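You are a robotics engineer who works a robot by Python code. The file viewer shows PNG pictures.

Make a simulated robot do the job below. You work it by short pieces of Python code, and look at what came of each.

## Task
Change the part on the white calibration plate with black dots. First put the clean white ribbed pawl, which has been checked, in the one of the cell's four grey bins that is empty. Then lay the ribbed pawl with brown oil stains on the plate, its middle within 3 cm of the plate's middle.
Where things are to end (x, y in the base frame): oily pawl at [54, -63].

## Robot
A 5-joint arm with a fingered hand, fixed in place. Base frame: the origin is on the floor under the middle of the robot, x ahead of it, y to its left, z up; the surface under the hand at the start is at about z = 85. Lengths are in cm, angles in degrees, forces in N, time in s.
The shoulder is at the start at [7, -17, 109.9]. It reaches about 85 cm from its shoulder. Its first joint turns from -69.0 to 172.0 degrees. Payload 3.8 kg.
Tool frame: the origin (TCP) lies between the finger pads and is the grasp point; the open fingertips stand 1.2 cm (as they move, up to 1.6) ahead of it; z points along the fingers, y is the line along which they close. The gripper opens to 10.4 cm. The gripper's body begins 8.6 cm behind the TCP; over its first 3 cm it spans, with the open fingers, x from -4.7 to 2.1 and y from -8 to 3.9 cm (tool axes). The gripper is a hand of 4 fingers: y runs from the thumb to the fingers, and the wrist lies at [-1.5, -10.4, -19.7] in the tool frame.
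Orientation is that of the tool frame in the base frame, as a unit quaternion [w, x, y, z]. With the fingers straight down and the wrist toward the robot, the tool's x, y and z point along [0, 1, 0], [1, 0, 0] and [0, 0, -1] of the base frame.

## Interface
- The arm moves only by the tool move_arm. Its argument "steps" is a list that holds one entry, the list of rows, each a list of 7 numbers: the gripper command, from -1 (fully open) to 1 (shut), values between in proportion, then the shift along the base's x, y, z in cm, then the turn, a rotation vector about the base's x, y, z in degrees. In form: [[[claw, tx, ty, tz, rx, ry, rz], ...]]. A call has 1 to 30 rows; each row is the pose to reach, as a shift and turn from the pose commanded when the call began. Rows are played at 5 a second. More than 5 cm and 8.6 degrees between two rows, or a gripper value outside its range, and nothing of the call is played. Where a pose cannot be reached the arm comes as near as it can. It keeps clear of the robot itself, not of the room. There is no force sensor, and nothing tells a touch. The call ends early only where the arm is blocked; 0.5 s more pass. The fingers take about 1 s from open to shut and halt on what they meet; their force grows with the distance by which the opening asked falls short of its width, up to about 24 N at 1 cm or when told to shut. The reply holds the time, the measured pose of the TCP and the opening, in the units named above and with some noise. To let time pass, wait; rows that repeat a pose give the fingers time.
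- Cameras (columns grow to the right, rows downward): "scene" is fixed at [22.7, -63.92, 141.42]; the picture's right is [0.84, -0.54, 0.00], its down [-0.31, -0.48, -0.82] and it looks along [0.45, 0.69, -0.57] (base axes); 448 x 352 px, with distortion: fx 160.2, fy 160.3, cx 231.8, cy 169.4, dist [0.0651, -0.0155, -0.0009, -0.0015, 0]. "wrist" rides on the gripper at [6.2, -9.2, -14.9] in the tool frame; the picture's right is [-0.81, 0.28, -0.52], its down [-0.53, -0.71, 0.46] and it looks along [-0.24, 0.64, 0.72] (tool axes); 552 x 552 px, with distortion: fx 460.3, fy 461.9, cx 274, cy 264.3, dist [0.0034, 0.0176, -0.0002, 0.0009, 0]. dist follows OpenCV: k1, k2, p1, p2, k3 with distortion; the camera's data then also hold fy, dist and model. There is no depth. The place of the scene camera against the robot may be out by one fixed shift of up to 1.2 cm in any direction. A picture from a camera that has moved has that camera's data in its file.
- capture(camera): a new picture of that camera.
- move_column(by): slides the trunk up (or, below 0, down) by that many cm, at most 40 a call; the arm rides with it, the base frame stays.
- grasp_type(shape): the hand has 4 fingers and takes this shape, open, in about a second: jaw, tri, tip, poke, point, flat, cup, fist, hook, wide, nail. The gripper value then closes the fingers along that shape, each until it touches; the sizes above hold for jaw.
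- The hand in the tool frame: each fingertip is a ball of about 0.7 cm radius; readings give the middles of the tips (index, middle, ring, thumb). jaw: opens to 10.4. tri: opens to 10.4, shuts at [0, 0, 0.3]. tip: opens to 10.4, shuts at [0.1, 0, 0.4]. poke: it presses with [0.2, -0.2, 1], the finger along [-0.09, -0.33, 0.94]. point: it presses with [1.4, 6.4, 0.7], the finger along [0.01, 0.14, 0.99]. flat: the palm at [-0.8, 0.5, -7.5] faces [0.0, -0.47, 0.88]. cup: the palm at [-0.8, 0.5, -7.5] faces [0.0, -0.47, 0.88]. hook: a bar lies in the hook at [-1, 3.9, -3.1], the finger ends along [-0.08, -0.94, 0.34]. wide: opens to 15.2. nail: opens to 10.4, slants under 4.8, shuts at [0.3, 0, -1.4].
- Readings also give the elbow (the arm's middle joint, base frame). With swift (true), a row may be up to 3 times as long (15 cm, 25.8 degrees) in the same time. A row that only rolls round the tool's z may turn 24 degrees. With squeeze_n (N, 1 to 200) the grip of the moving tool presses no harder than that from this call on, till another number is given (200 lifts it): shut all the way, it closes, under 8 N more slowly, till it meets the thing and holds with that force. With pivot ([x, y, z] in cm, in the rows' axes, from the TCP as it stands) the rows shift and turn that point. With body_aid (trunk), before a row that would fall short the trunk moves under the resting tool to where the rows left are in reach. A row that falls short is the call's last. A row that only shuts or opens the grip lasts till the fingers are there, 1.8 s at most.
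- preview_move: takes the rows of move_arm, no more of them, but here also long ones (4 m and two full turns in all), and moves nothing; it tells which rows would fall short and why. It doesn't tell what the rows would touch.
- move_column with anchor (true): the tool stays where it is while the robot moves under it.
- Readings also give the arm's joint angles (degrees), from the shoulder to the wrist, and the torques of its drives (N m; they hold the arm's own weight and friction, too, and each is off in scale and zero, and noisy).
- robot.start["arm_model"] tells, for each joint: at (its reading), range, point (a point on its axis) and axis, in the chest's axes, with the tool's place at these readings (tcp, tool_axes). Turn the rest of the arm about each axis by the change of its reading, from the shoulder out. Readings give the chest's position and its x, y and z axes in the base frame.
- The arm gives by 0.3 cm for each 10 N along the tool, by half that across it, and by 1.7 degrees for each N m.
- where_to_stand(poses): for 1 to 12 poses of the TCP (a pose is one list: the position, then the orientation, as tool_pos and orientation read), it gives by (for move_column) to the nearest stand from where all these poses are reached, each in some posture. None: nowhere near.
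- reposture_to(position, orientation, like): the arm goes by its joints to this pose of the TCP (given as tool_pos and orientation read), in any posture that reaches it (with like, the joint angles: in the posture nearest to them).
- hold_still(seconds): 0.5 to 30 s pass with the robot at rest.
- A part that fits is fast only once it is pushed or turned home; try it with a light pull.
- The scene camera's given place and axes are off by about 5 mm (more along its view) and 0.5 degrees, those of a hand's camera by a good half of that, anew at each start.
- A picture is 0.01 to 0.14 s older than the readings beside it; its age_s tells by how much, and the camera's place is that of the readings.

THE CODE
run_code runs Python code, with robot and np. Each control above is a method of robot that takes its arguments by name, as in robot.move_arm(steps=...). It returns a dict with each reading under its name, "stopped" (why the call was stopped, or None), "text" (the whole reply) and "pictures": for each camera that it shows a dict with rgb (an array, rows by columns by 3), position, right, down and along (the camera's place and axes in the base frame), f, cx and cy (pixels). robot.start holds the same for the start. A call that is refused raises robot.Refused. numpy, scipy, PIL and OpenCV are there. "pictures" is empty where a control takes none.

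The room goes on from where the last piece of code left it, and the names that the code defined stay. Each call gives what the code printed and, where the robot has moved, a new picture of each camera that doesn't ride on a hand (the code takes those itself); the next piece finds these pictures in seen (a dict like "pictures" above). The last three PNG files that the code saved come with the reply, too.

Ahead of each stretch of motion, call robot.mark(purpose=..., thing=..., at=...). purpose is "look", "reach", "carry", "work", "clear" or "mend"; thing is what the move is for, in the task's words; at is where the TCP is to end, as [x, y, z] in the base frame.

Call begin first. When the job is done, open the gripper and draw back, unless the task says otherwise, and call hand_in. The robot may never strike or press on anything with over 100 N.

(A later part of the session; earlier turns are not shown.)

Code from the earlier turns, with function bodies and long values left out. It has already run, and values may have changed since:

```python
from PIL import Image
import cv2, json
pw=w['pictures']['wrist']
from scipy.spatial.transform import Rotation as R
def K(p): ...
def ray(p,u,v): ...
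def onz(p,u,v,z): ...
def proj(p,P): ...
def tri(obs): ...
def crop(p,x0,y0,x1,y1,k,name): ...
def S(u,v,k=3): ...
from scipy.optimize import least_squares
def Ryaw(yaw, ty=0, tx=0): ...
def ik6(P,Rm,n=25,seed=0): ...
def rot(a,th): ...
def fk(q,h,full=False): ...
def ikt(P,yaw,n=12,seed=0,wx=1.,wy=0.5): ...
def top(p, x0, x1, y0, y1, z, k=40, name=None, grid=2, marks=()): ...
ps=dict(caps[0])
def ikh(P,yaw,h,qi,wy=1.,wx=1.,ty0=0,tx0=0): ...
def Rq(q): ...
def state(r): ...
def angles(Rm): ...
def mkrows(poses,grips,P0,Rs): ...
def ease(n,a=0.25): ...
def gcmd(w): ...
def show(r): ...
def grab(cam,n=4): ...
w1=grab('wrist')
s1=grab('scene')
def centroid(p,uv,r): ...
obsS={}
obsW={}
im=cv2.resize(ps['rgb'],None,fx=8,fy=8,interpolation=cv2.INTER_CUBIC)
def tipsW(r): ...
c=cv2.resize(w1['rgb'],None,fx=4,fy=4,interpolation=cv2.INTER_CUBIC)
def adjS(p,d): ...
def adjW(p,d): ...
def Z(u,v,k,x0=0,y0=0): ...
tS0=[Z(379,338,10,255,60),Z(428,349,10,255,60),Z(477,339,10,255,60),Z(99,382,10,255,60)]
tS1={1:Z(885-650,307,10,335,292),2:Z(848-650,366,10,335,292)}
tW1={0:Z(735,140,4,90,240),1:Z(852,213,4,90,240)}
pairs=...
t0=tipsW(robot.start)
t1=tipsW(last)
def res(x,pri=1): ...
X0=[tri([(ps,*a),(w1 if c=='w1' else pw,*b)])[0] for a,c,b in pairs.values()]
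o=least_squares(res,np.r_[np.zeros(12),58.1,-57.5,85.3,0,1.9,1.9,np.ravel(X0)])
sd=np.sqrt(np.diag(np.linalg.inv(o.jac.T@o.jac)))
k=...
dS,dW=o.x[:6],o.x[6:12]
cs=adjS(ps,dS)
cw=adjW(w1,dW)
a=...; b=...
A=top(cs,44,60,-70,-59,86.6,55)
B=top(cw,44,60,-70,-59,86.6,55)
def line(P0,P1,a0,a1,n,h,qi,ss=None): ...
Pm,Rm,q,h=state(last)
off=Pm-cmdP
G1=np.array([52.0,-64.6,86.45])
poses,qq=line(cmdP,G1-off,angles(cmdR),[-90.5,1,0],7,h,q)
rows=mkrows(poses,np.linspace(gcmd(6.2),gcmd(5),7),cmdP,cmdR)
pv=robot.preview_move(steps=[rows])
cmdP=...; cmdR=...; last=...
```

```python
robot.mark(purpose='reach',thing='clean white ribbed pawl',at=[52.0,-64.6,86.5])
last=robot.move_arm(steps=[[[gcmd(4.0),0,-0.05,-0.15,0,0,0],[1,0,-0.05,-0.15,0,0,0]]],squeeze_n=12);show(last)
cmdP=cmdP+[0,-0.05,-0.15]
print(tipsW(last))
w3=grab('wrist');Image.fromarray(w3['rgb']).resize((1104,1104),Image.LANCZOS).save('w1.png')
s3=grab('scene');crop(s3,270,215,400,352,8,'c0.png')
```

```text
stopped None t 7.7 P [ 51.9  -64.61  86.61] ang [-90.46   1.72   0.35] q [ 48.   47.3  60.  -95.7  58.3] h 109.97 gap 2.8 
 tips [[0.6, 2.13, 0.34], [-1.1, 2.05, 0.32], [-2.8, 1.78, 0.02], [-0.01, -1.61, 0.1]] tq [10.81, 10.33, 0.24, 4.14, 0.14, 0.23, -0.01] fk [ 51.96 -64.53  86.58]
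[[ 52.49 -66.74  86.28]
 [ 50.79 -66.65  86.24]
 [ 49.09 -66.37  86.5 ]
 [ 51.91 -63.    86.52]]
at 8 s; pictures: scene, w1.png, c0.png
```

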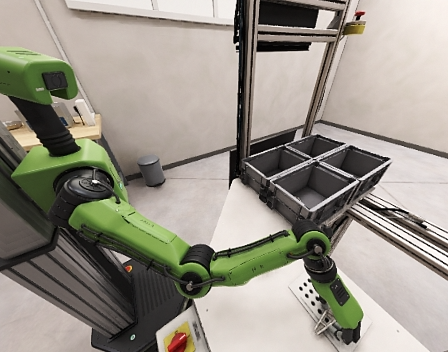

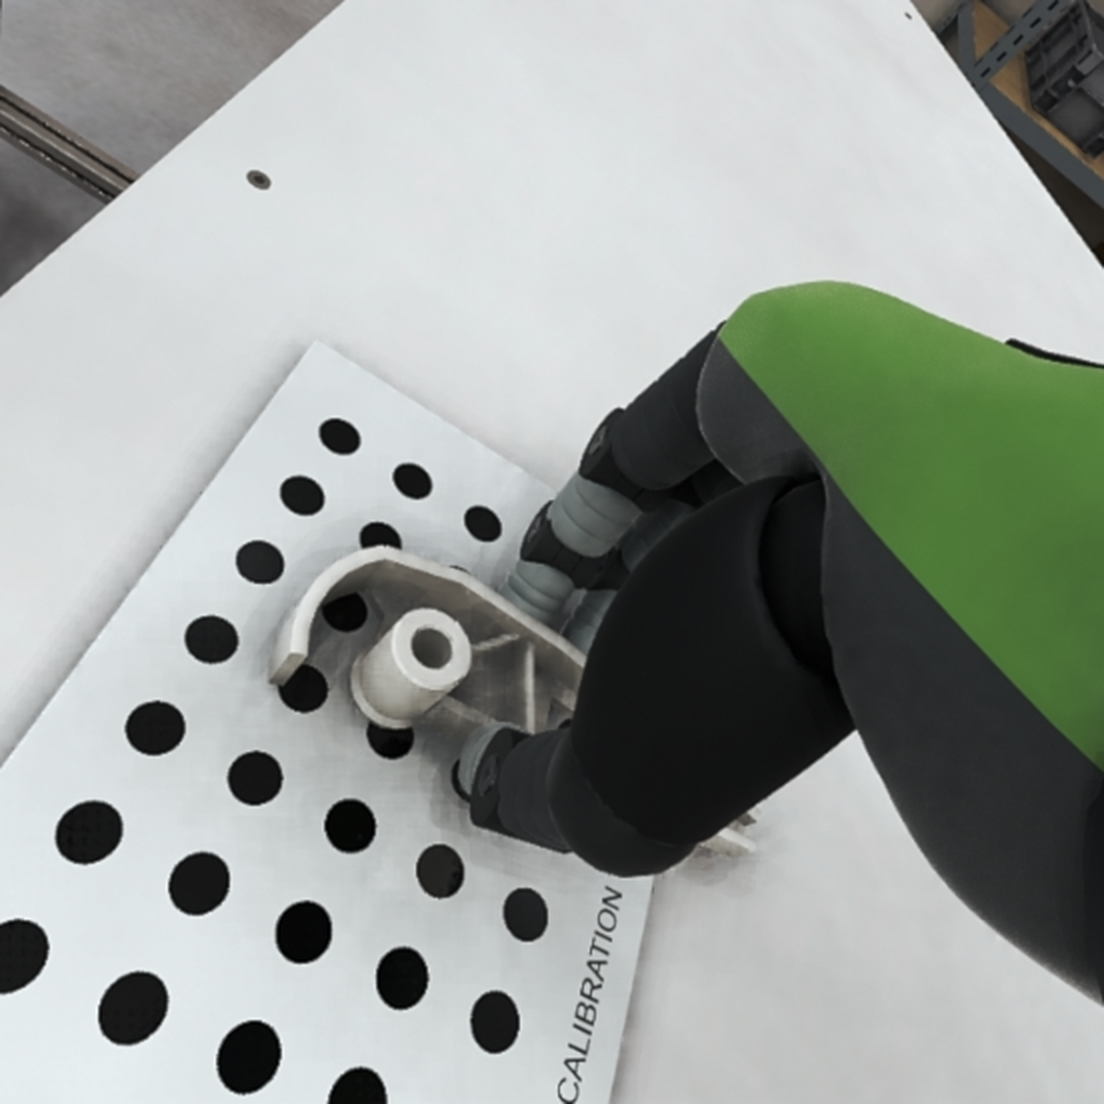

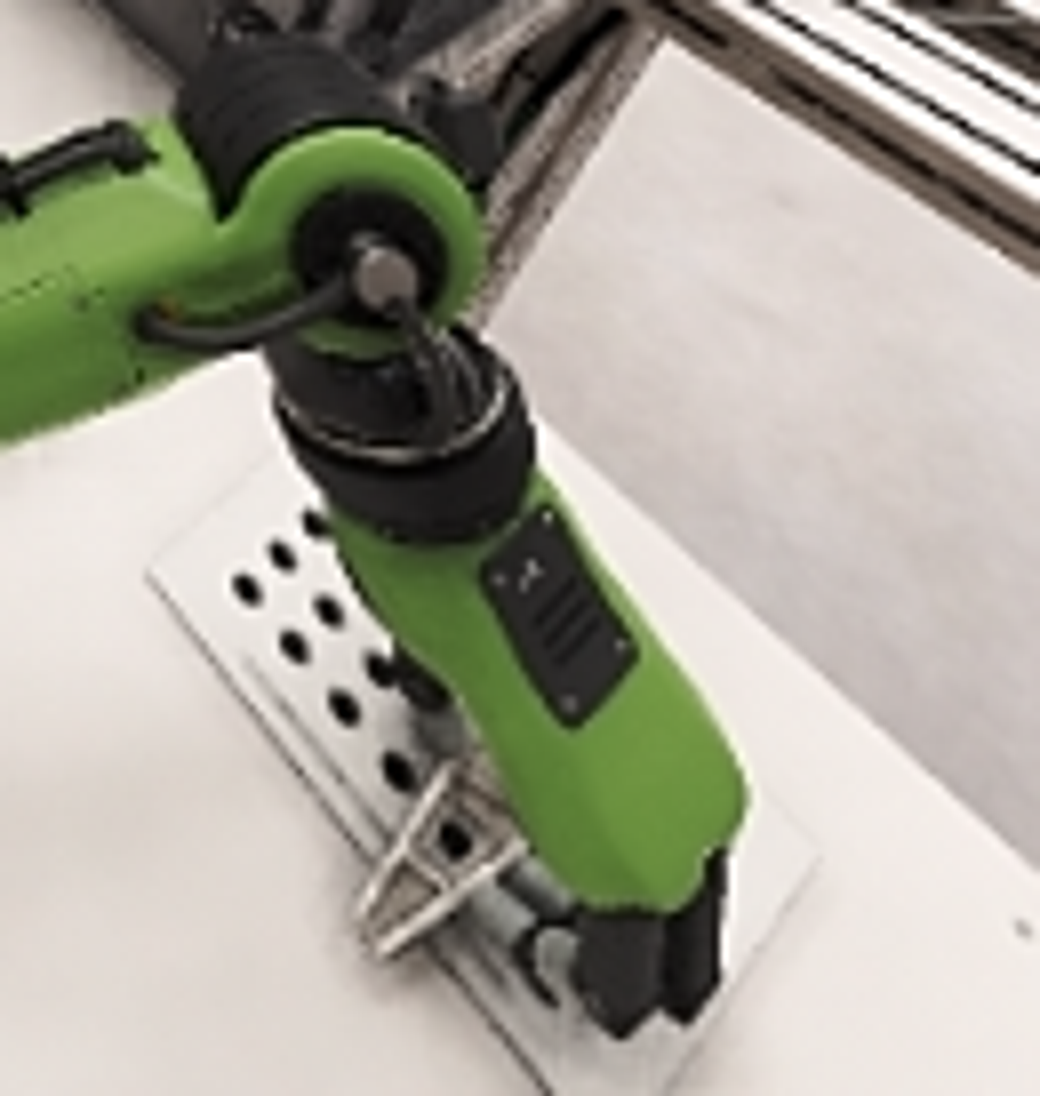

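```python
cs3=adjS(s3,dS)
print('cam px in crop',(proj(cs3,w3['position'])[0]-[270,215]+.5)*8)
Pm,Rm,q,h=state(last)
pts=fk(q,h,True)[2]; print('wrist px',(proj(cs3,pts[3])[0]-[270,215]+.5)*8, 'cm per crop px', ((pts[3]-cs3['position'])@cs3['along'])/160.2/8)
c0=adjW(pw,dW)
top(c0,58,100,-32,0,99.3,26,'t1.png',grid=2);
for P,tx in [((75.5,-17.5,87),10),((76,-17.5,87),8),((77,-17.5,87),5),((74.5,-17.5,87),12),((75.5,-17.5,105),10)]:
    x,e=ikh(np.array(P),0,h,[68,1,39,-71,-1],tx0=tx);p,r,pts=fk(x[:5],h,True)
    print(P,x,'elb',pts[2],'wr',pts[3],'cam',p+r@[6.2,-9.2,-14.9])
a=s1['rgb'];Image.fromarray(np.hstack([cv2.resize(ps['rgb'][0:110,235:325],None,fx=7,fy=7,interpolation=cv2.INTER_CUBIC),cv2.resize(a[190:300,290:380],None,fx=7,fy=7,interpolation=cv2.INTER_CUBIC)])).save('c1.png')
print((proj(cs3,pw['position'])[0]-[235,0]+.5)*7,(proj(cs3,w1['position'])[0]-[290,190]+.5)*7+[630,0])
```

```text
cam px in crop [463.45 169.64]
wrist px [307.43 168.42] cm per crop px 0.02990964417774644
(75.5, -17.5, 87) [ 74.73   1.55  30.06 -77.87  -1.68  -1.18  10.09] elb [ 40.51 -17.85 103.9 ] wr [ 68.67 -18.56 108.28] cam [ 69.05 -10.97 103.15]
(76, -17.5, 87) [ 73.4    1.54  32.48 -76.95  -1.69  -1.26   8.09] elb [ 40.36 -17.85 103.13] wr [ 68.43 -18.54 108.03] cam [ 68.99 -10.95 102.91]
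(77, -17.5, 87) [ 72.68   1.52  33.19 -73.94  -1.71  -1.36   5.09] elb [ 40.27 -17.83 102.71] wr [ 68.34 -18.51 107.61] cam [ 69.16 -10.93 102.51]
(74.5, -17.5, 87) [ 73.7    1.57  32.79 -81.55  -1.67  -1.15  12.08] elb [ 40.4  -17.87 103.3 ] wr [ 68.41 -18.57 108.51] cam [ 68.62 -10.97 103.37]
(75.5, -17.5, 105) [ 99.81   1.67  10.74 -80.45  -1.9   -0.68   6.91] elb [ 39.92 -17.92 118.69] wr [ 67.5  -18.75 125.86] cam [ 68.16 -11.11 120.82]
[ 68.83 173.76] [1037.53  200.8 ]
at 8 s; pictures: t1.png, c1.png
```

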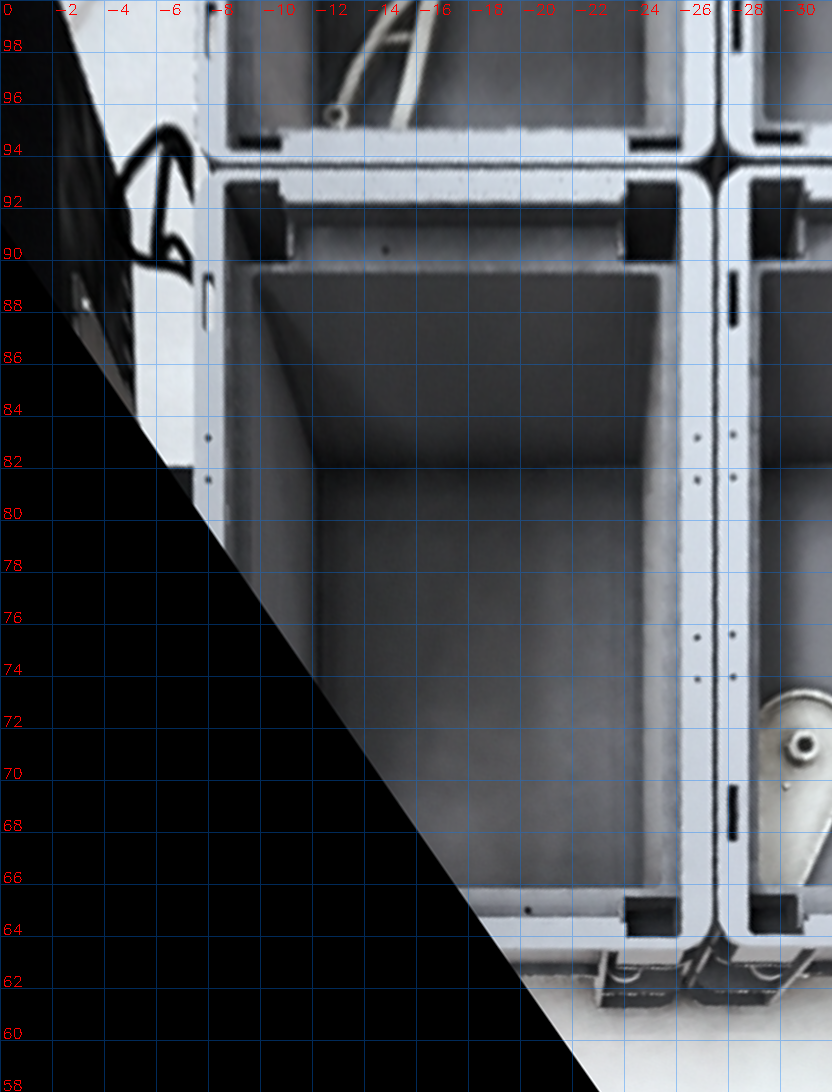

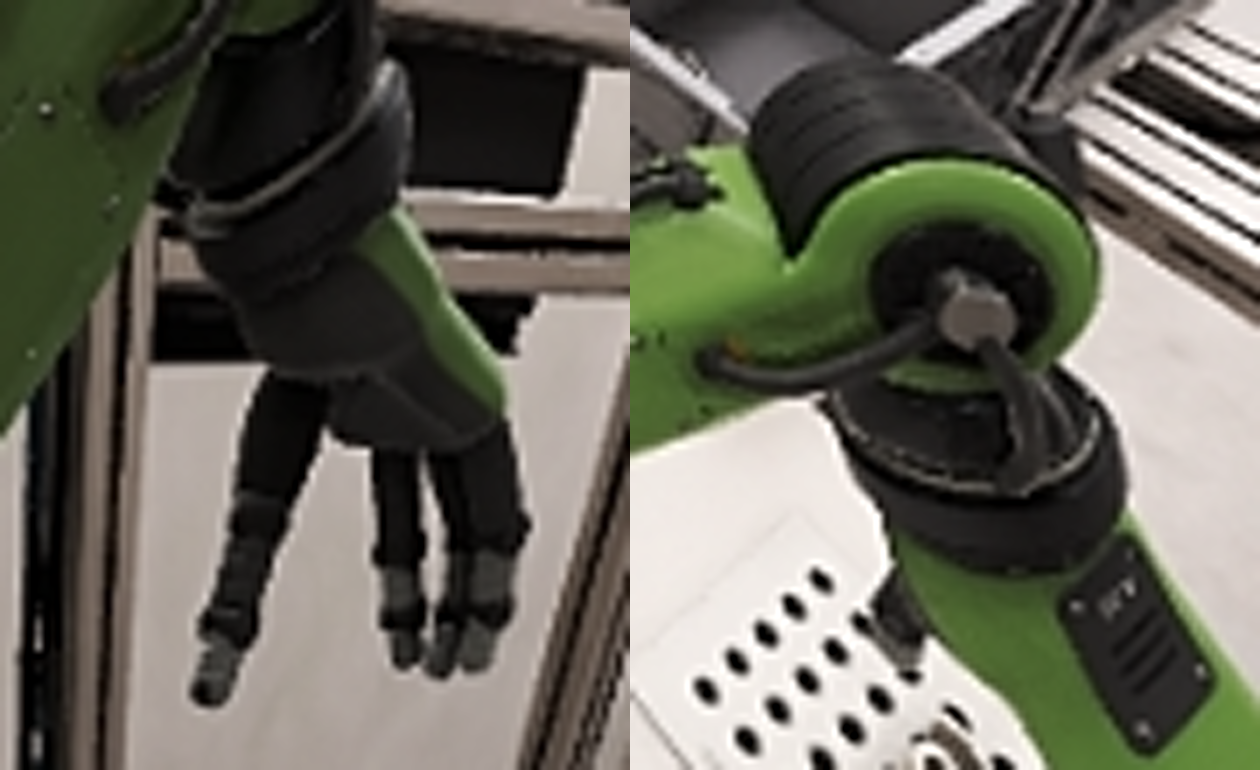

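```python
poses,qq=line(cmdP,np.array([52.0,-64.4,92.5]),angles(cmdR),[-89,2,3],6,h,q)
rows=mkrows(poses,[1]*6,cmdP,cmdR)
robot.mark(purpose='carry',thing='clean white ribbed pawl',at=[52.0,-64.4,92.5])
last=robot.move_arm(steps=[rows]);show(last);cmdP,cmdR=poses[-1]
w4=grab('wrist');Image.fromarray(w4['rgb']).resize((1104,1104),Image.LANCZOS).save('w1.png')
s4=grab('scene');crop(s4,270,215,400,352,8,'c0.png')
```

```text
rows 6 max step 1.55 max turn 0.87
stopped None t 9.4 P [ 51.98 -64.42  92.51] ang [-89.14   2.32   2.85] q [  56.3   48.4   59.4 -101.1   52. ] h 109.96 gap 2.54 
 tips [[0.52, 1.92, 0.43], [-1.21, 1.99, 0.31], [-2.79, 1.61, -0.07], [0.12, -1.54, 0.2]] tq [11.44, 10.39, 0.29, 4.82, 0.1, 0.55, 0.11] fk [ 51.96 -64.38  92.55]
at 9 s; pictures: scene, w1.png, c0.png
```

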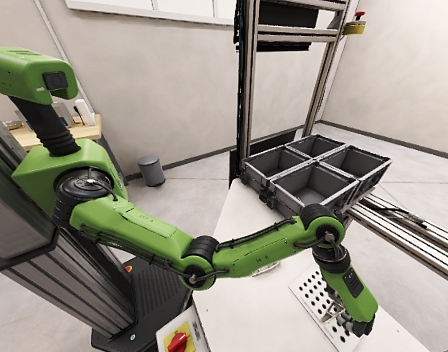

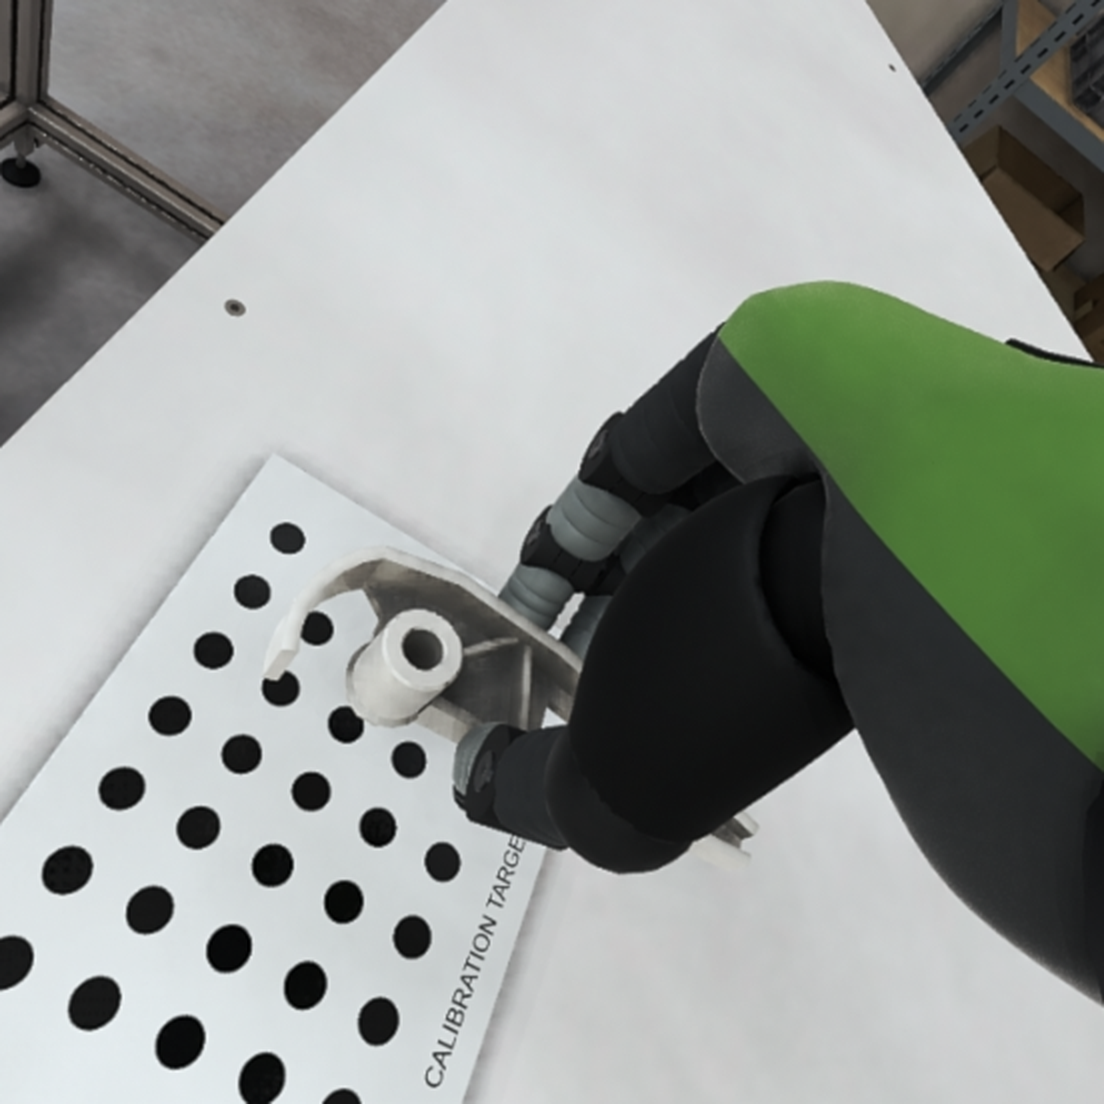

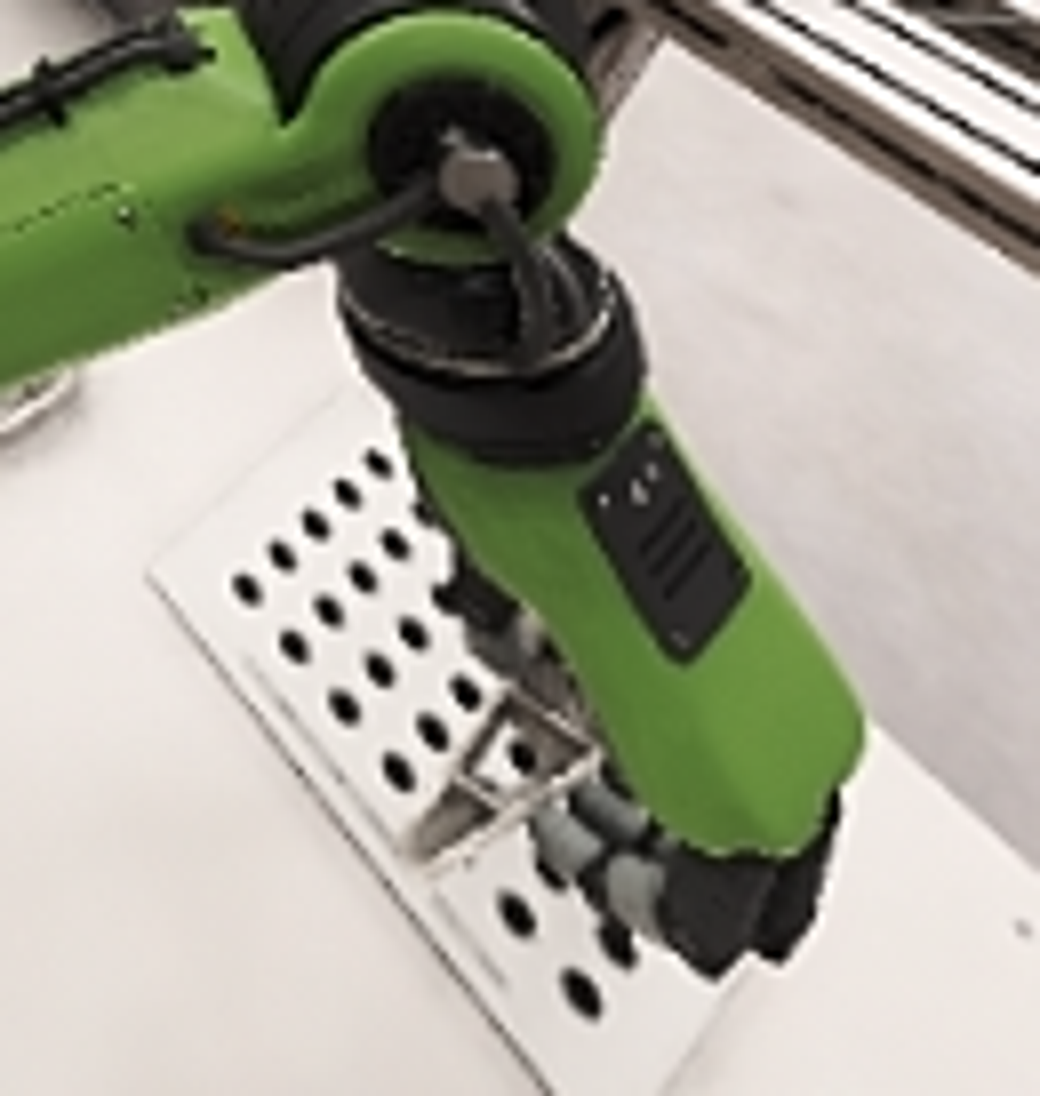

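```python
from scipy.interpolate import CubicSpline
def jpath(qlist,h,n,a=0.25):
    qlist=np.array(qlist);P=np.array([fk(q,h)[0] for q in qlist]);d=np.r_[0,np.cumsum(np.linalg.norm(np.diff(P,axis=0),axis=1))]
    sp=CubicSpline(d,qlist,bc_type='natural');u=np.linspace(0,d[-1],400);F=[fk(sp(t),h) for t in u]
    c=np.r_[0,np.cumsum([np.hypot(np.linalg.norm(F[i+1][0]-F[i][0])/5,np.degrees(R.from_matrix(F[i+1][1]@F[i][1].T).magnitude())/12) for i in range(399)])]
    return [sp(np.interp(s*c[-1],c,u)) for s in ease(n,a)]
def qof(P,Rm,h,qi):
    a=angles(Rm);return ikh(P,a[0],h,qi,ty0=a[1],tx0=a[2])[0][:5]
def binclear(p,r,held=True):
    pts=p+np.array([[5,1.5,1.3],[5,-1.5,1.3],[-6.6,0,1.3],[0,4,1.2],[0,-4,1.2]])@r.T
    d=np.stack([np.maximum(63.3-pts[:,0],0),np.maximum(-47.5-pts[:,1],0),np.maximum(pts[:,2]-99.6,0)],1)
    return np.linalg.norm(d,axis=1).min()
Pm,Rm,q,h=state(last);qa=qof(cmdP,cmdR,h,q)
v1=ikh(np.array([56.5,-58.5,102.]),-72,h,[80,40,45,-102,35],ty0=3,tx0=8)[0]
v2=ikh(np.array([68,-39,107.5]),-34,h,[95,20,30,-95,15],ty0=3,tx0=8)[0]
v3=ikh(np.array([76.5,-17.0,104.5]),0,h,[95,2,20,-80,-2],tx0=3)[0]
print(v1,v2,v3)
qq=jpath([qa,v1[:5],v2[:5],v3[:5]],h,22)
poses=[fk(q_,h) for q_ in qq]
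for q_,(p,r) in zip(qq,poses):print(p,angles(r),q_,round(binclear(p,r),1))
rows=mkrows(poses,[1]*len(poses),cmdP,cmdR)
print(robot.preview_move(steps=[rows])['text'])
```

```text
[  73.23   42.77   56.25 -106.42   34.64    5.45    8.03] [  86.     21.91   47.53 -104.13   13.94    5.39    7.72] [ 91.31   1.22  27.49 -84.86  -1.47  -0.8    3.06]
[ 52.04 -64.36  92.58] [-88.88   2.37   3.17] [  56.57   48.31   59.11 -101.     51.78] 16.4
[ 52.31 -64.08  93.11] [-88.06   2.51   3.56] [  57.57   48.07   58.96 -101.34   50.79] 16.0
[ 52.94 -63.4   94.42] [-86.05   2.86   4.44] [  59.96   47.46   58.59 -102.15   48.42] 15.0
[ 53.89 -62.26  96.55] [-82.64   3.52   5.7 ] [  63.75   46.44   57.99 -103.43   44.62] 13.3
[ 55.06 -60.67  99.22] [-77.94   4.44   7.  ] [  68.4    44.94   57.2  -104.96   39.85] 11.1
[ 56.39 -58.67 101.82] [-72.43   5.39   7.97] [  72.92   42.94   56.32 -106.34   34.98] 8.6
[ 57.92 -56.29 103.88] [-66.59   6.09   8.54] [  76.61   40.43   55.4  -107.29   30.63] 6.6
[ 59.61 -53.62 105.38] [-60.67   6.48   8.77] [  79.44   37.53   54.41 -107.77   26.86] 5.7
[ 61.39 -50.74 106.41] [-54.82   6.59   8.77] [  81.56   34.38   53.33 -107.79   23.6 ] 6.0
[ 63.2  -47.72 107.07] [-49.1    6.47   8.62] [  83.15   31.11   52.1  -107.39   20.73] 6.4
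[ 64.99 -44.6  107.41] [-43.52   6.19   8.37] [  84.37   27.76   50.68 -106.57   18.13] 6.1
[ 66.73 -41.41 107.53] [-38.04   5.77   8.04] [  85.35   24.4    49.   -105.34   15.7 ] 6.0
[ 68.43 -38.17 107.47] [-32.62   5.25   7.59] [  86.22   21.06   46.98 -103.66   13.34] 6.0
[ 70.06 -34.9  107.29] [-27.23   4.62   7.03] [  87.07   17.76   44.56 -101.5    10.97] 5.9
[ 71.61 -31.6  106.97] [-21.88   3.87   6.35] [ 87.91  14.51  41.79 -98.91   8.59] 5.6
[ 73.04 -28.25 106.54] [-16.6    2.99   5.61] [ 88.73  11.31  38.71 -95.95   6.21] 5.3
[ 74.32 -24.86 106.  ] [-11.42   1.97   4.82] [ 89.54   8.17  35.41 -92.72   3.84] 4.9
[ 75.34 -21.7  105.43] [-6.73  0.93  4.09] [ 90.26   5.33  32.24 -89.58   1.68] 4.3
[ 76.   -19.23 104.95] [-3.17  0.05  3.54] [ 90.82   3.15  29.74 -87.11   0.02] 3.9
[ 76.35 -17.72 104.64] [-1.01 -0.52  3.21] [ 91.16   1.84  28.22 -85.58  -0.99] 3.6
[ 76.48 -17.09 104.52] [-0.13 -0.76  3.08] [ 91.29   1.3   27.59 -84.96  -1.4 ] 3.5
[ 76.5 -17.  104.5] [-0.   -0.8   3.06] [ 91.31   1.22  27.49 -84.86  -1.47] 3.5
rows 22 max step 3.67 max turn 5.97
every row is in reach
fingertips at the last pose, as now bent (base frame): [[78.5, -16.5, 104.0], [78.5, -18.2, 104.1], [78.1, -19.8, 104.5], [74.9, -17.0, 104.4]]
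at 9 s; pictures: scene
```

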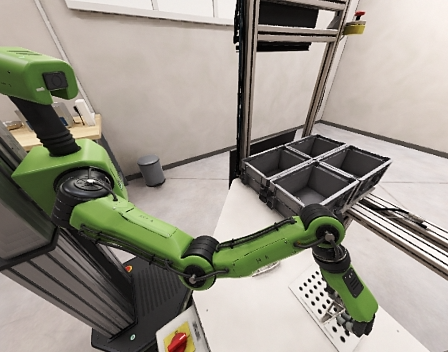

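```python
def bear(p,u,v):
    d=ray(p,u,v)[:2];return p['position'][:2],d/np.linalg.norm(d)
def isect(a,b):
    t=np.linalg.solve(np.stack([a[1],-b[1]],1),b[0]-a[0]);return a[0]+a[1]*t[0]
print('far post, right edges',isect(bear(c0,*S(330,75,2)),bear(cs,*S(940,370))),'left edges',isect(bear(c0,*S(255,85,2)),bear(cs,*S(917,370))))
for y in(-7,-5,-3):
    for u,v in((752,400),(767,150),(712,400),(770,100),(705,100)):
        d=ray(cs,*S(u,v));print(y,(u,v),cs['position']+d*(y-cs['position'][1])/d[1])
crop(s4,220,0,380,200,6,'c0.png')
```

```text
far post, right edges [116.77  -7.62] left edges [115.98  -3.15]
-7 (752, 400) [ 69.12  -7.   111.69]
-7 (767, 150) [ 68.94  -7.   142.56]
-7 (712, 400) [ 61.46  -7.   113.39]
-7 (770, 100) [ 68.91  -7.   146.91]
-7 (705, 100) [ 60.12  -7.   146.6 ]
-5 (752, 400) [ 70.74  -5.   110.66]
-5 (767, 150) [ 70.55  -5.   142.61]
-5 (712, 400) [ 62.82  -5.   112.42]
-5 (770, 100) [ 70.52  -5.   147.12]
-5 (705, 100) [ 61.43  -5.   146.8 ]
-3 (752, 400) [ 72.36  -3.   109.63]
-3 (767, 150) [ 72.17  -3.   142.67]
-3 (712, 400) [ 64.17  -3.   111.45]
-3 (770, 100) [ 72.13  -3.   147.33]
-3 (705, 100) [ 62.73  -3.   147.  ]
at 9 s; pictures: c0.png
```

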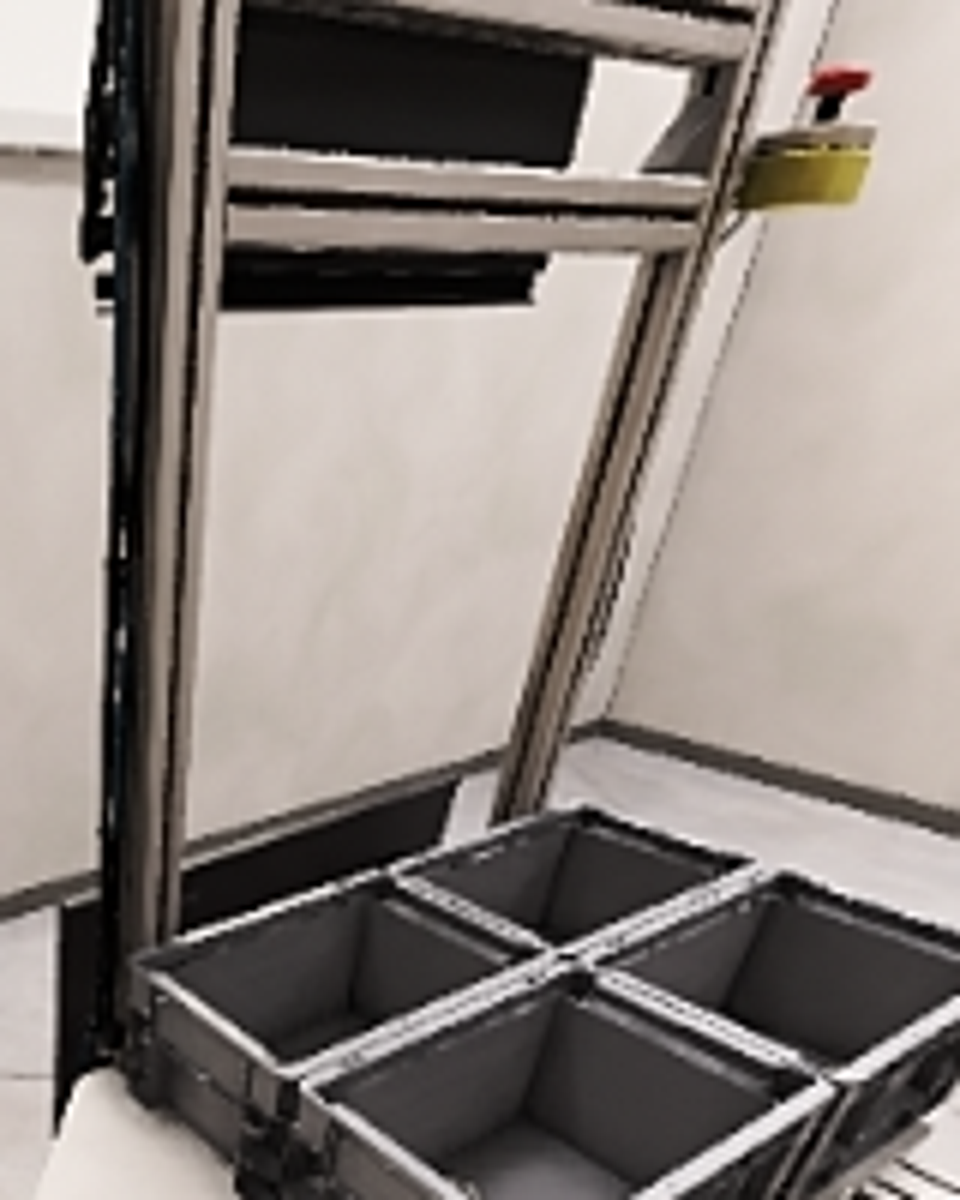

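```python
def pano(p,a0,a1,e0,e1,k=40):
    W=int((a1-a0)*k);H=int((e1-e0)*k/3)
    az,el=np.meshgrid(np.radians(a1-(np.arange(W)+.5)/k),np.radians(e1-(np.arange(H)+.5)/(k/3)))
    D=np.stack([np.cos(az)*np.cos(el),np.sin(az)*np.cos(el),np.sin(el)],-1).reshape(-1,3)
    uv=proj(p,p['position']+D*50).astype('f4')
    im=cv2.remap(p['rgb'],uv[:,0].reshape(H,W),uv[:,1].reshape(H,W),cv2.INTER_CUBIC)
    for a in range(int(a0)+1,int(a1)+1):
        c=int((a1-a)*k);cv2.line(im,(c,0),(c,25),(255,0,0),1);cv2.putText(im,str(a),(c-10,40),0,0.45,(255,0,0),1)
    return im
cs4=adjS(s4,dS)
Image.fromarray(pano(c0,6,34,-55,-15)).save('c0.png')
Image.fromarray(pano(cs4,26,59,-42,15,36)).save('c1.png')
print(c0['position'],cs4['position'])
top(c0,60,130,-20,12,85,16,'t1.png',grid=4);
```

```text
[ 53.04 -21.91 147.05] [ 22.93 -64.01 141.01]
at 9 s; pictures: c0.png, c1.png, t1.png
```

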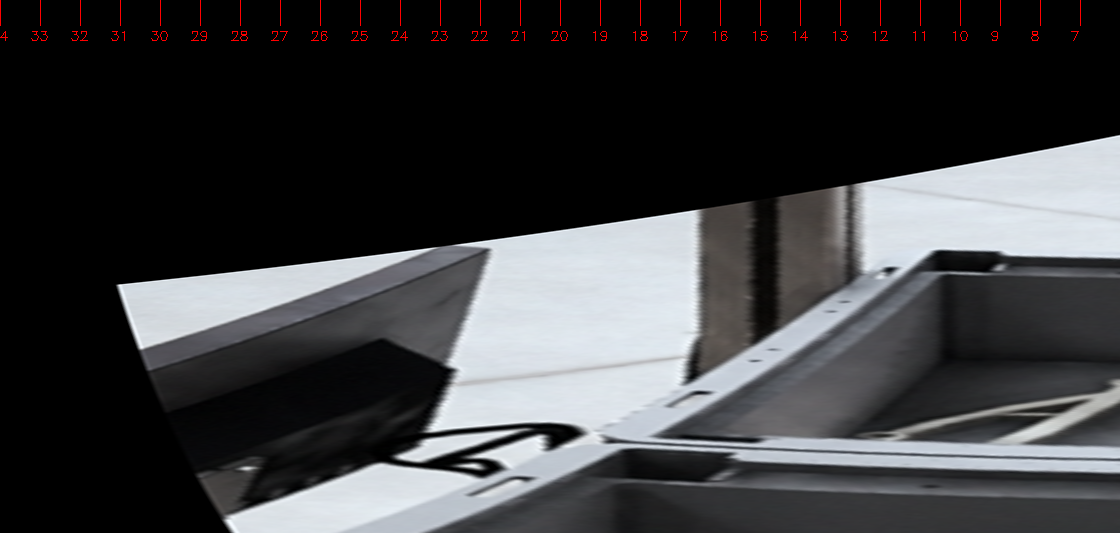

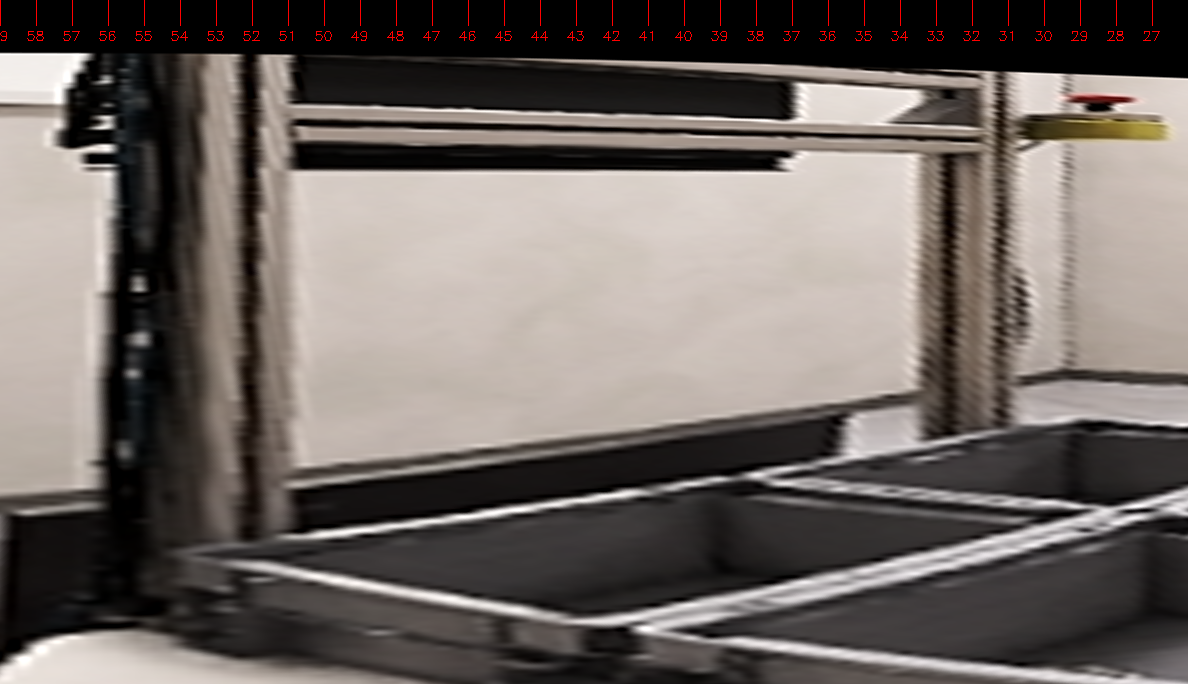

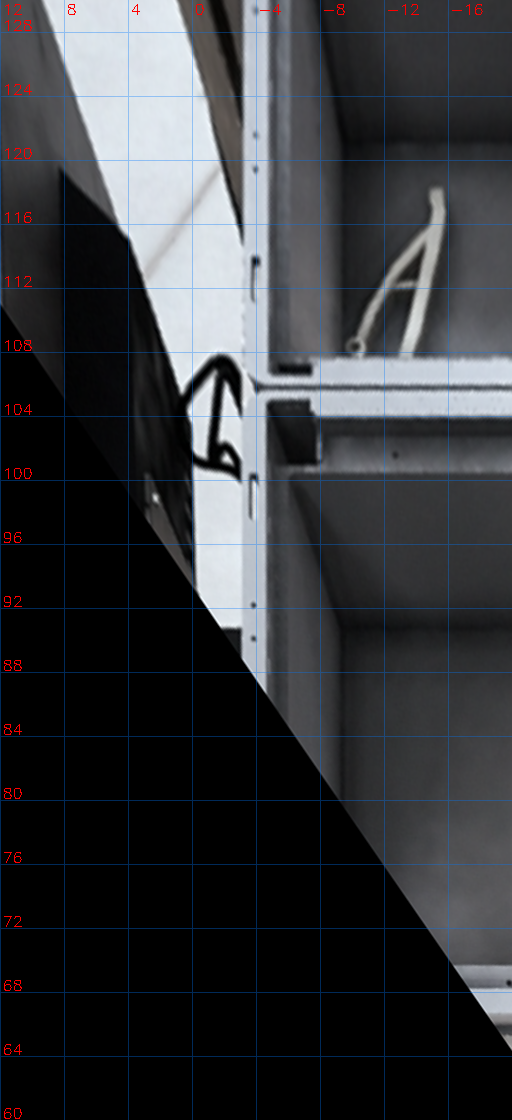

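```python
v2=ikh(np.array([68,-39,107.]),-40,h,[95,20,30,-95,15],ty0=3,tx0=8)[0]
v3=ikh(np.array([76.8,-17.8,104.0]),-12,h,[95,2,20,-80,12],ty0=7,tx0=4)[0]
print(v2,v3)
qq=jpath([qa,v1[:5],v2[:5],v3[:5]],h,21)
poses=[fk(q_,h) for q_ in qq]
for q_,(p,r) in zip(qq,poses):print(p,angles(r),round(binclear(p,r),1),'cam',p+r@[6.2,-9.2,-14.9])
rows=mkrows(poses,[1]*len(poses),cmdP,cmdR)
pv=robot.preview_move(steps=[rows]);print(pv['text'])
if 'every row is in reach' in pv['text'] and min(binclear(*a) for a in poses)>2:
    robot.mark(purpose='carry',thing='clean white ribbed pawl',at=[76.8,-17.8,104.0])
    last=robot.move_arm(steps=[rows]);show(last);cmdP,cmdR=poses[-1]
    w5=grab('wrist');Image.fromarray(w5['rgb']).resize((1104,1104),Image.LANCZOS).save('w1.png')
    s5=grab('scene');crop(s5,200,50,360,220,7,'c0.png')
```

```text
[  84.22   22.22   50.12 -105.     20.51    7.93    8.14] [ 90.17   2.49  28.66 -85.2   11.38   6.27   3.89]
[ 52.05 -64.35  92.59] [-88.86   2.37   3.17] 16.4 cam [ 57.44 -55.88 108.22]
[ 52.34 -64.05  93.17] [-87.95   2.5    3.6 ] 16.0 cam [ 57.56 -55.62 108.87]
[ 53.   -63.33  94.56] [-85.73   2.85   4.56] 14.9 cam [ 57.81 -54.96 110.44]
[ 54.   -62.13  96.81] [-82.05   3.52   5.88] 13.1 cam [ 58.11 -53.86 112.92]
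[ 55.2  -60.47  99.54] [-77.16   4.48   7.16] 10.8 cam [ 58.4  -52.29 115.9 ]
[ 56.57 -58.39 102.11] [-71.74   5.49   8.06] 8.3 cam [ 58.77 -50.28 118.67]
[ 58.16 -55.89 104.11] [-66.24   6.35   8.55] 6.4 cam [ 59.4  -47.82 120.8 ]
[ 59.94 -53.04 105.53] [-60.86   6.97   8.73] 5.7 cam [ 60.28 -45.03 122.29]
[ 61.81 -49.97 106.44] [-55.72   7.38   8.73] 6.0 cam [ 61.33 -42.03 123.23]
[ 63.71 -46.75 106.93] [-50.81   7.65   8.64] 5.9 cam [ 62.47 -38.9  123.73]
[ 65.59 -43.43 107.11] [-46.08   7.81   8.47] 5.7 cam [ 63.65 -35.72 123.89]
[ 67.43 -40.06 107.05] [-41.45   7.91   8.24] 5.3 cam [ 64.81 -32.51 123.82]
[ 69.23 -36.68 106.85] [-36.82   7.96   7.87] 5.1 cam [ 65.92 -29.3  123.57]
[ 70.97 -33.27 106.53] [-32.17   7.92   7.36] 4.7 cam [ 66.96 -26.1  123.19]
[ 72.61 -29.83 106.1 ] [-27.51   7.78   6.72] 4.3 cam [ 67.9  -22.87 122.67]
[ 74.11 -26.34 105.57] [-22.87   7.5    5.96] 3.8 cam [ 68.69 -19.62 122.02]
[ 75.34 -22.99 104.99] [-18.52   7.12   5.17] 3.3 cam [ 69.27 -16.51 121.31]
[ 76.17 -20.3  104.49] [-15.11   6.71   4.51] 2.8 cam [ 69.58 -14.03 120.68]
[ 76.61 -18.61 104.16] [-13.     6.42   4.09] 2.5 cam [ 69.7  -12.47 120.27]
[ 76.78 -17.91 104.02] [-12.13   6.29   3.92] 2.4 cam [ 69.74 -11.83 120.1 ]
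[ 76.8 -17.8 104. ] [-12.     6.27   3.89] 2.4 cam [ 69.74 -11.73 120.07]
rows 21 max step 3.84 max turn 5.66
every row is in reach
fingertips at the last pose, as now bent (base frame): [[78.9, -17.6, 103.5], [78.5, -19.3, 103.5], [77.8, -20.8, 103.6], [75.2, -17.4, 103.9]]
stopped None t 13.9 P [ 76.83 -18.02 104.01] ang [-11.9    6.15   3.58] q [ 89.6   2.6  29.9 -85.7  11.2] h 109.96 gap 2.57 
 tips [[0.52, 1.92, 0.43], [-1.21, 1.99, 0.31], [-2.78, 1.74, 0.09], [0.12, -1.54, 0.2]] tq [17.89, -2.56, 0.29, 5.68, 0.11, 0.56, 0.0] fk [ 76.75 -17.95 104.  ]
at 14 s; pictures: scene, w1.png, c0.png
```

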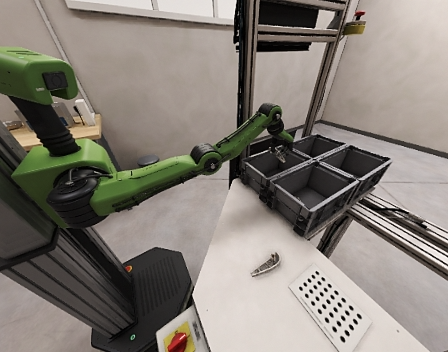

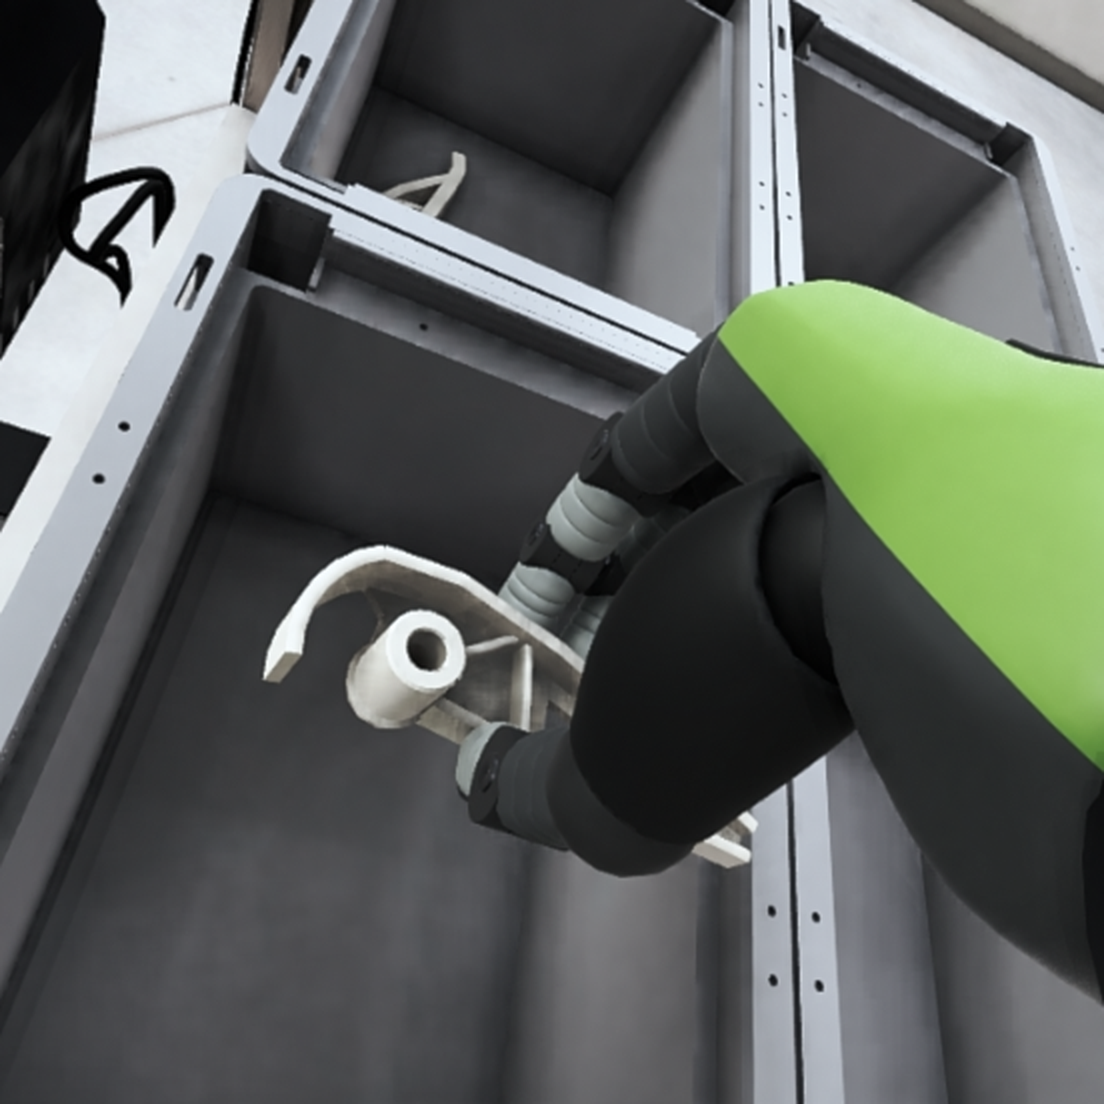

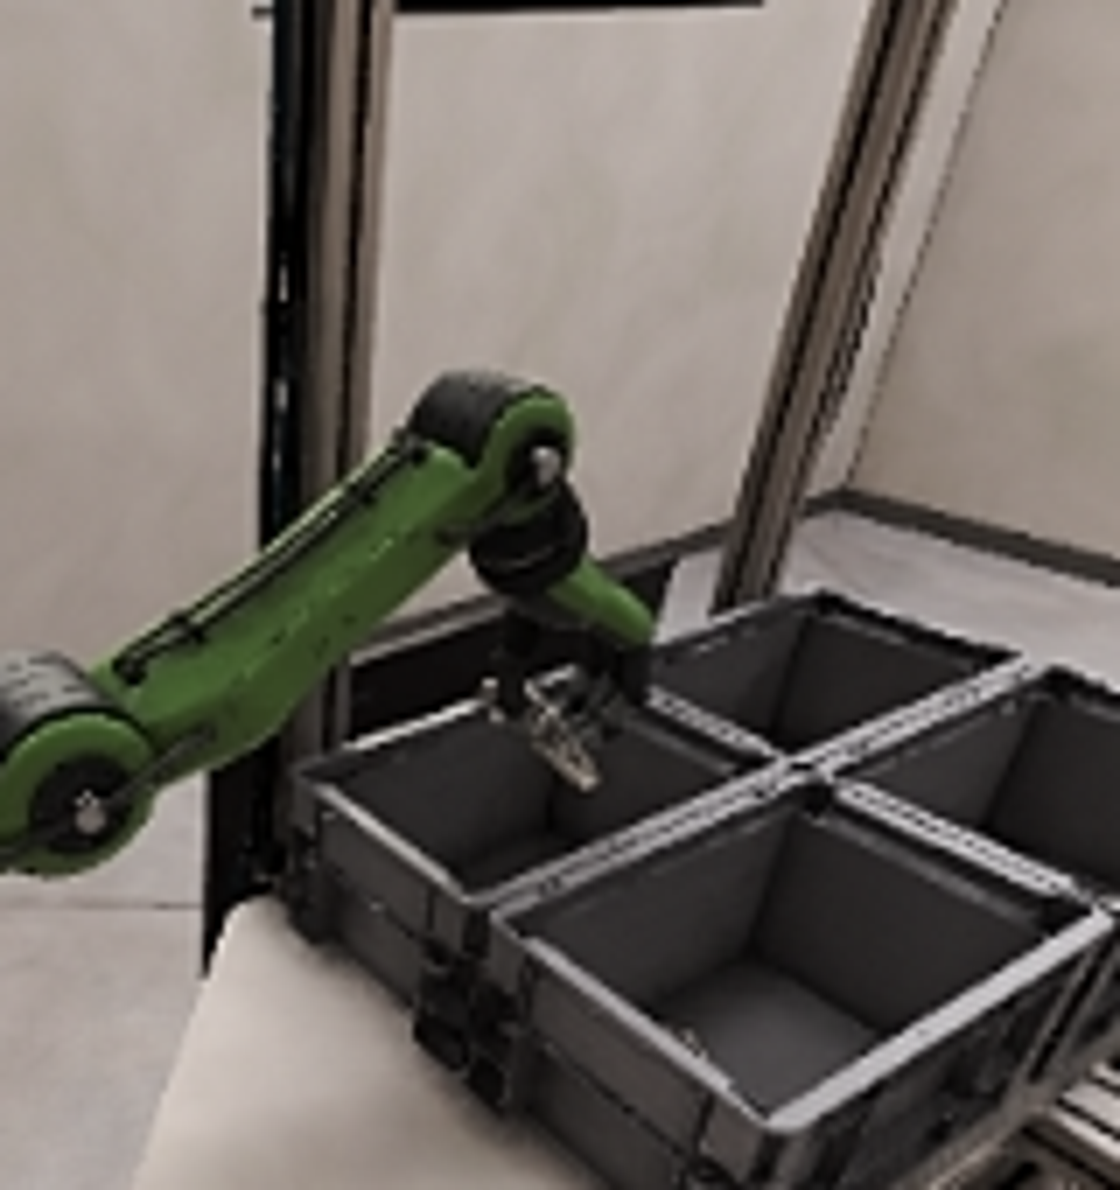

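```python
c5=adjW(w5,dW);cs5=adjS(s5,dS)
def enh(p,g=0.55):
    q=dict(p);q['rgb']=(255*(p['rgb']/255.)**g).astype('u1');return q
print('floor corner',tri([(c5,*S(212,492,2)),(c0,*S(103,463,2))]),tri([(c5,*S(212,492,2)),(c0,*S(103,463,2)),(cs5,*Z(552,830,7,200,50))]))
print('far bin floor corner',tri([(c5,*S(377,88,2)),(c0,*S(297,247,2))]))
for a,b in [((124,426),(41,404)),((99,479),(23,422)),((772,911),(279,688)),((773,980),(266,713)),((816,917),(302,698)),((819,986),(289,724)),((423,326),(219,394))]:
    print('hole',tri([(c5,*S(*a,2)),(c0,*S(*b,2))]))
for z in (85.0,86.0):
    pass
Image.fromarray(np.hstack([top(enh(c5),64,94,-28,-6,85.4,26),top(enh(c0),64,94,-28,-6,85.4,26)])).save('t1.png')
top(enh(c5),64,96,-30,-5,98.2,30,'t2.png');
Pm,Rm,q,h=state(last)
# pawl's ends in the tool frame, at tool z ~0.2 (top) 
for n,uv,zt in [('tip in',(750,853),0.25),('tip out',(757,822),0.25),('hook',(290,655),0.2),('hook bottom',(270,680),1.3),('back',(320,575),0.0)]:
    d=Rm.T@ray(c5,*S(*uv,2));o_=Rm.T@(c5['position']-Pm);X=o_+d*(zt-o_[2])/d[2];print(n,X,Pm+Rm@X)
```

```text
floor corner (array([89.78, -9.82, 86.13]), [np.float64(0.10545991388585277), np.float64(0.10545991388584745)]) (array([90.47, -9.74, 85.12]), [np.float64(0.18003513376380637), np.float64(0.12250561420710966), np.float64(0.17719393104690756)])
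far bin floor corner (array([121.81,  -9.84,  84.2 ]), [np.float64(0.10751679820932444), np.float64(0.10751679820932598)])
hole (array([ 82.35,  -8.36, 100.28]), [np.float64(0.14424648775436472), np.float64(0.1442464877543701)])
hole (array([ 80.14,  -8.64, 101.45]), [np.float64(0.1556706134799776), np.float64(0.15567061348000752)])
hole (array([ 75.06, -26.73,  99.97]), [np.float64(0.06777162644907647), np.float64(0.06777162644903265)])
hole (array([ 73.51, -26.77,  99.92]), [np.float64(0.07786818751018752), np.float64(0.07786818751016603)])
hole (array([ 75.18, -28.06,  99.99]), [np.float64(0.07605056945744101), np.float64(0.07605056945747075)])
hole (array([ 73.6 , -28.11,  99.92]), [np.float64(0.06611747656703194), np.float64(0.06611747656704628)])
hole (array([ 91.26, -14.71,  97.95]), [np.float64(0.1080092558698074), np.float64(0.10800925586980736)])
tip in [-6.1  -0.38  0.25] [ 75.19 -23.85 103.13]
tip out [-6.18  0.38  0.25] [ 75.93 -24.08 103.08]
hook [ 4.54 -1.7   0.2 ] [ 76.09 -13.24 104.4 ]
hook bottom [ 4.53 -1.78  1.3 ] [ 75.97 -13.1  103.32]
back [ 4.8  -0.09  0.  ] [ 77.73 -13.33 104.53]
at 14 s; pictures: t1.png, t2.png
```

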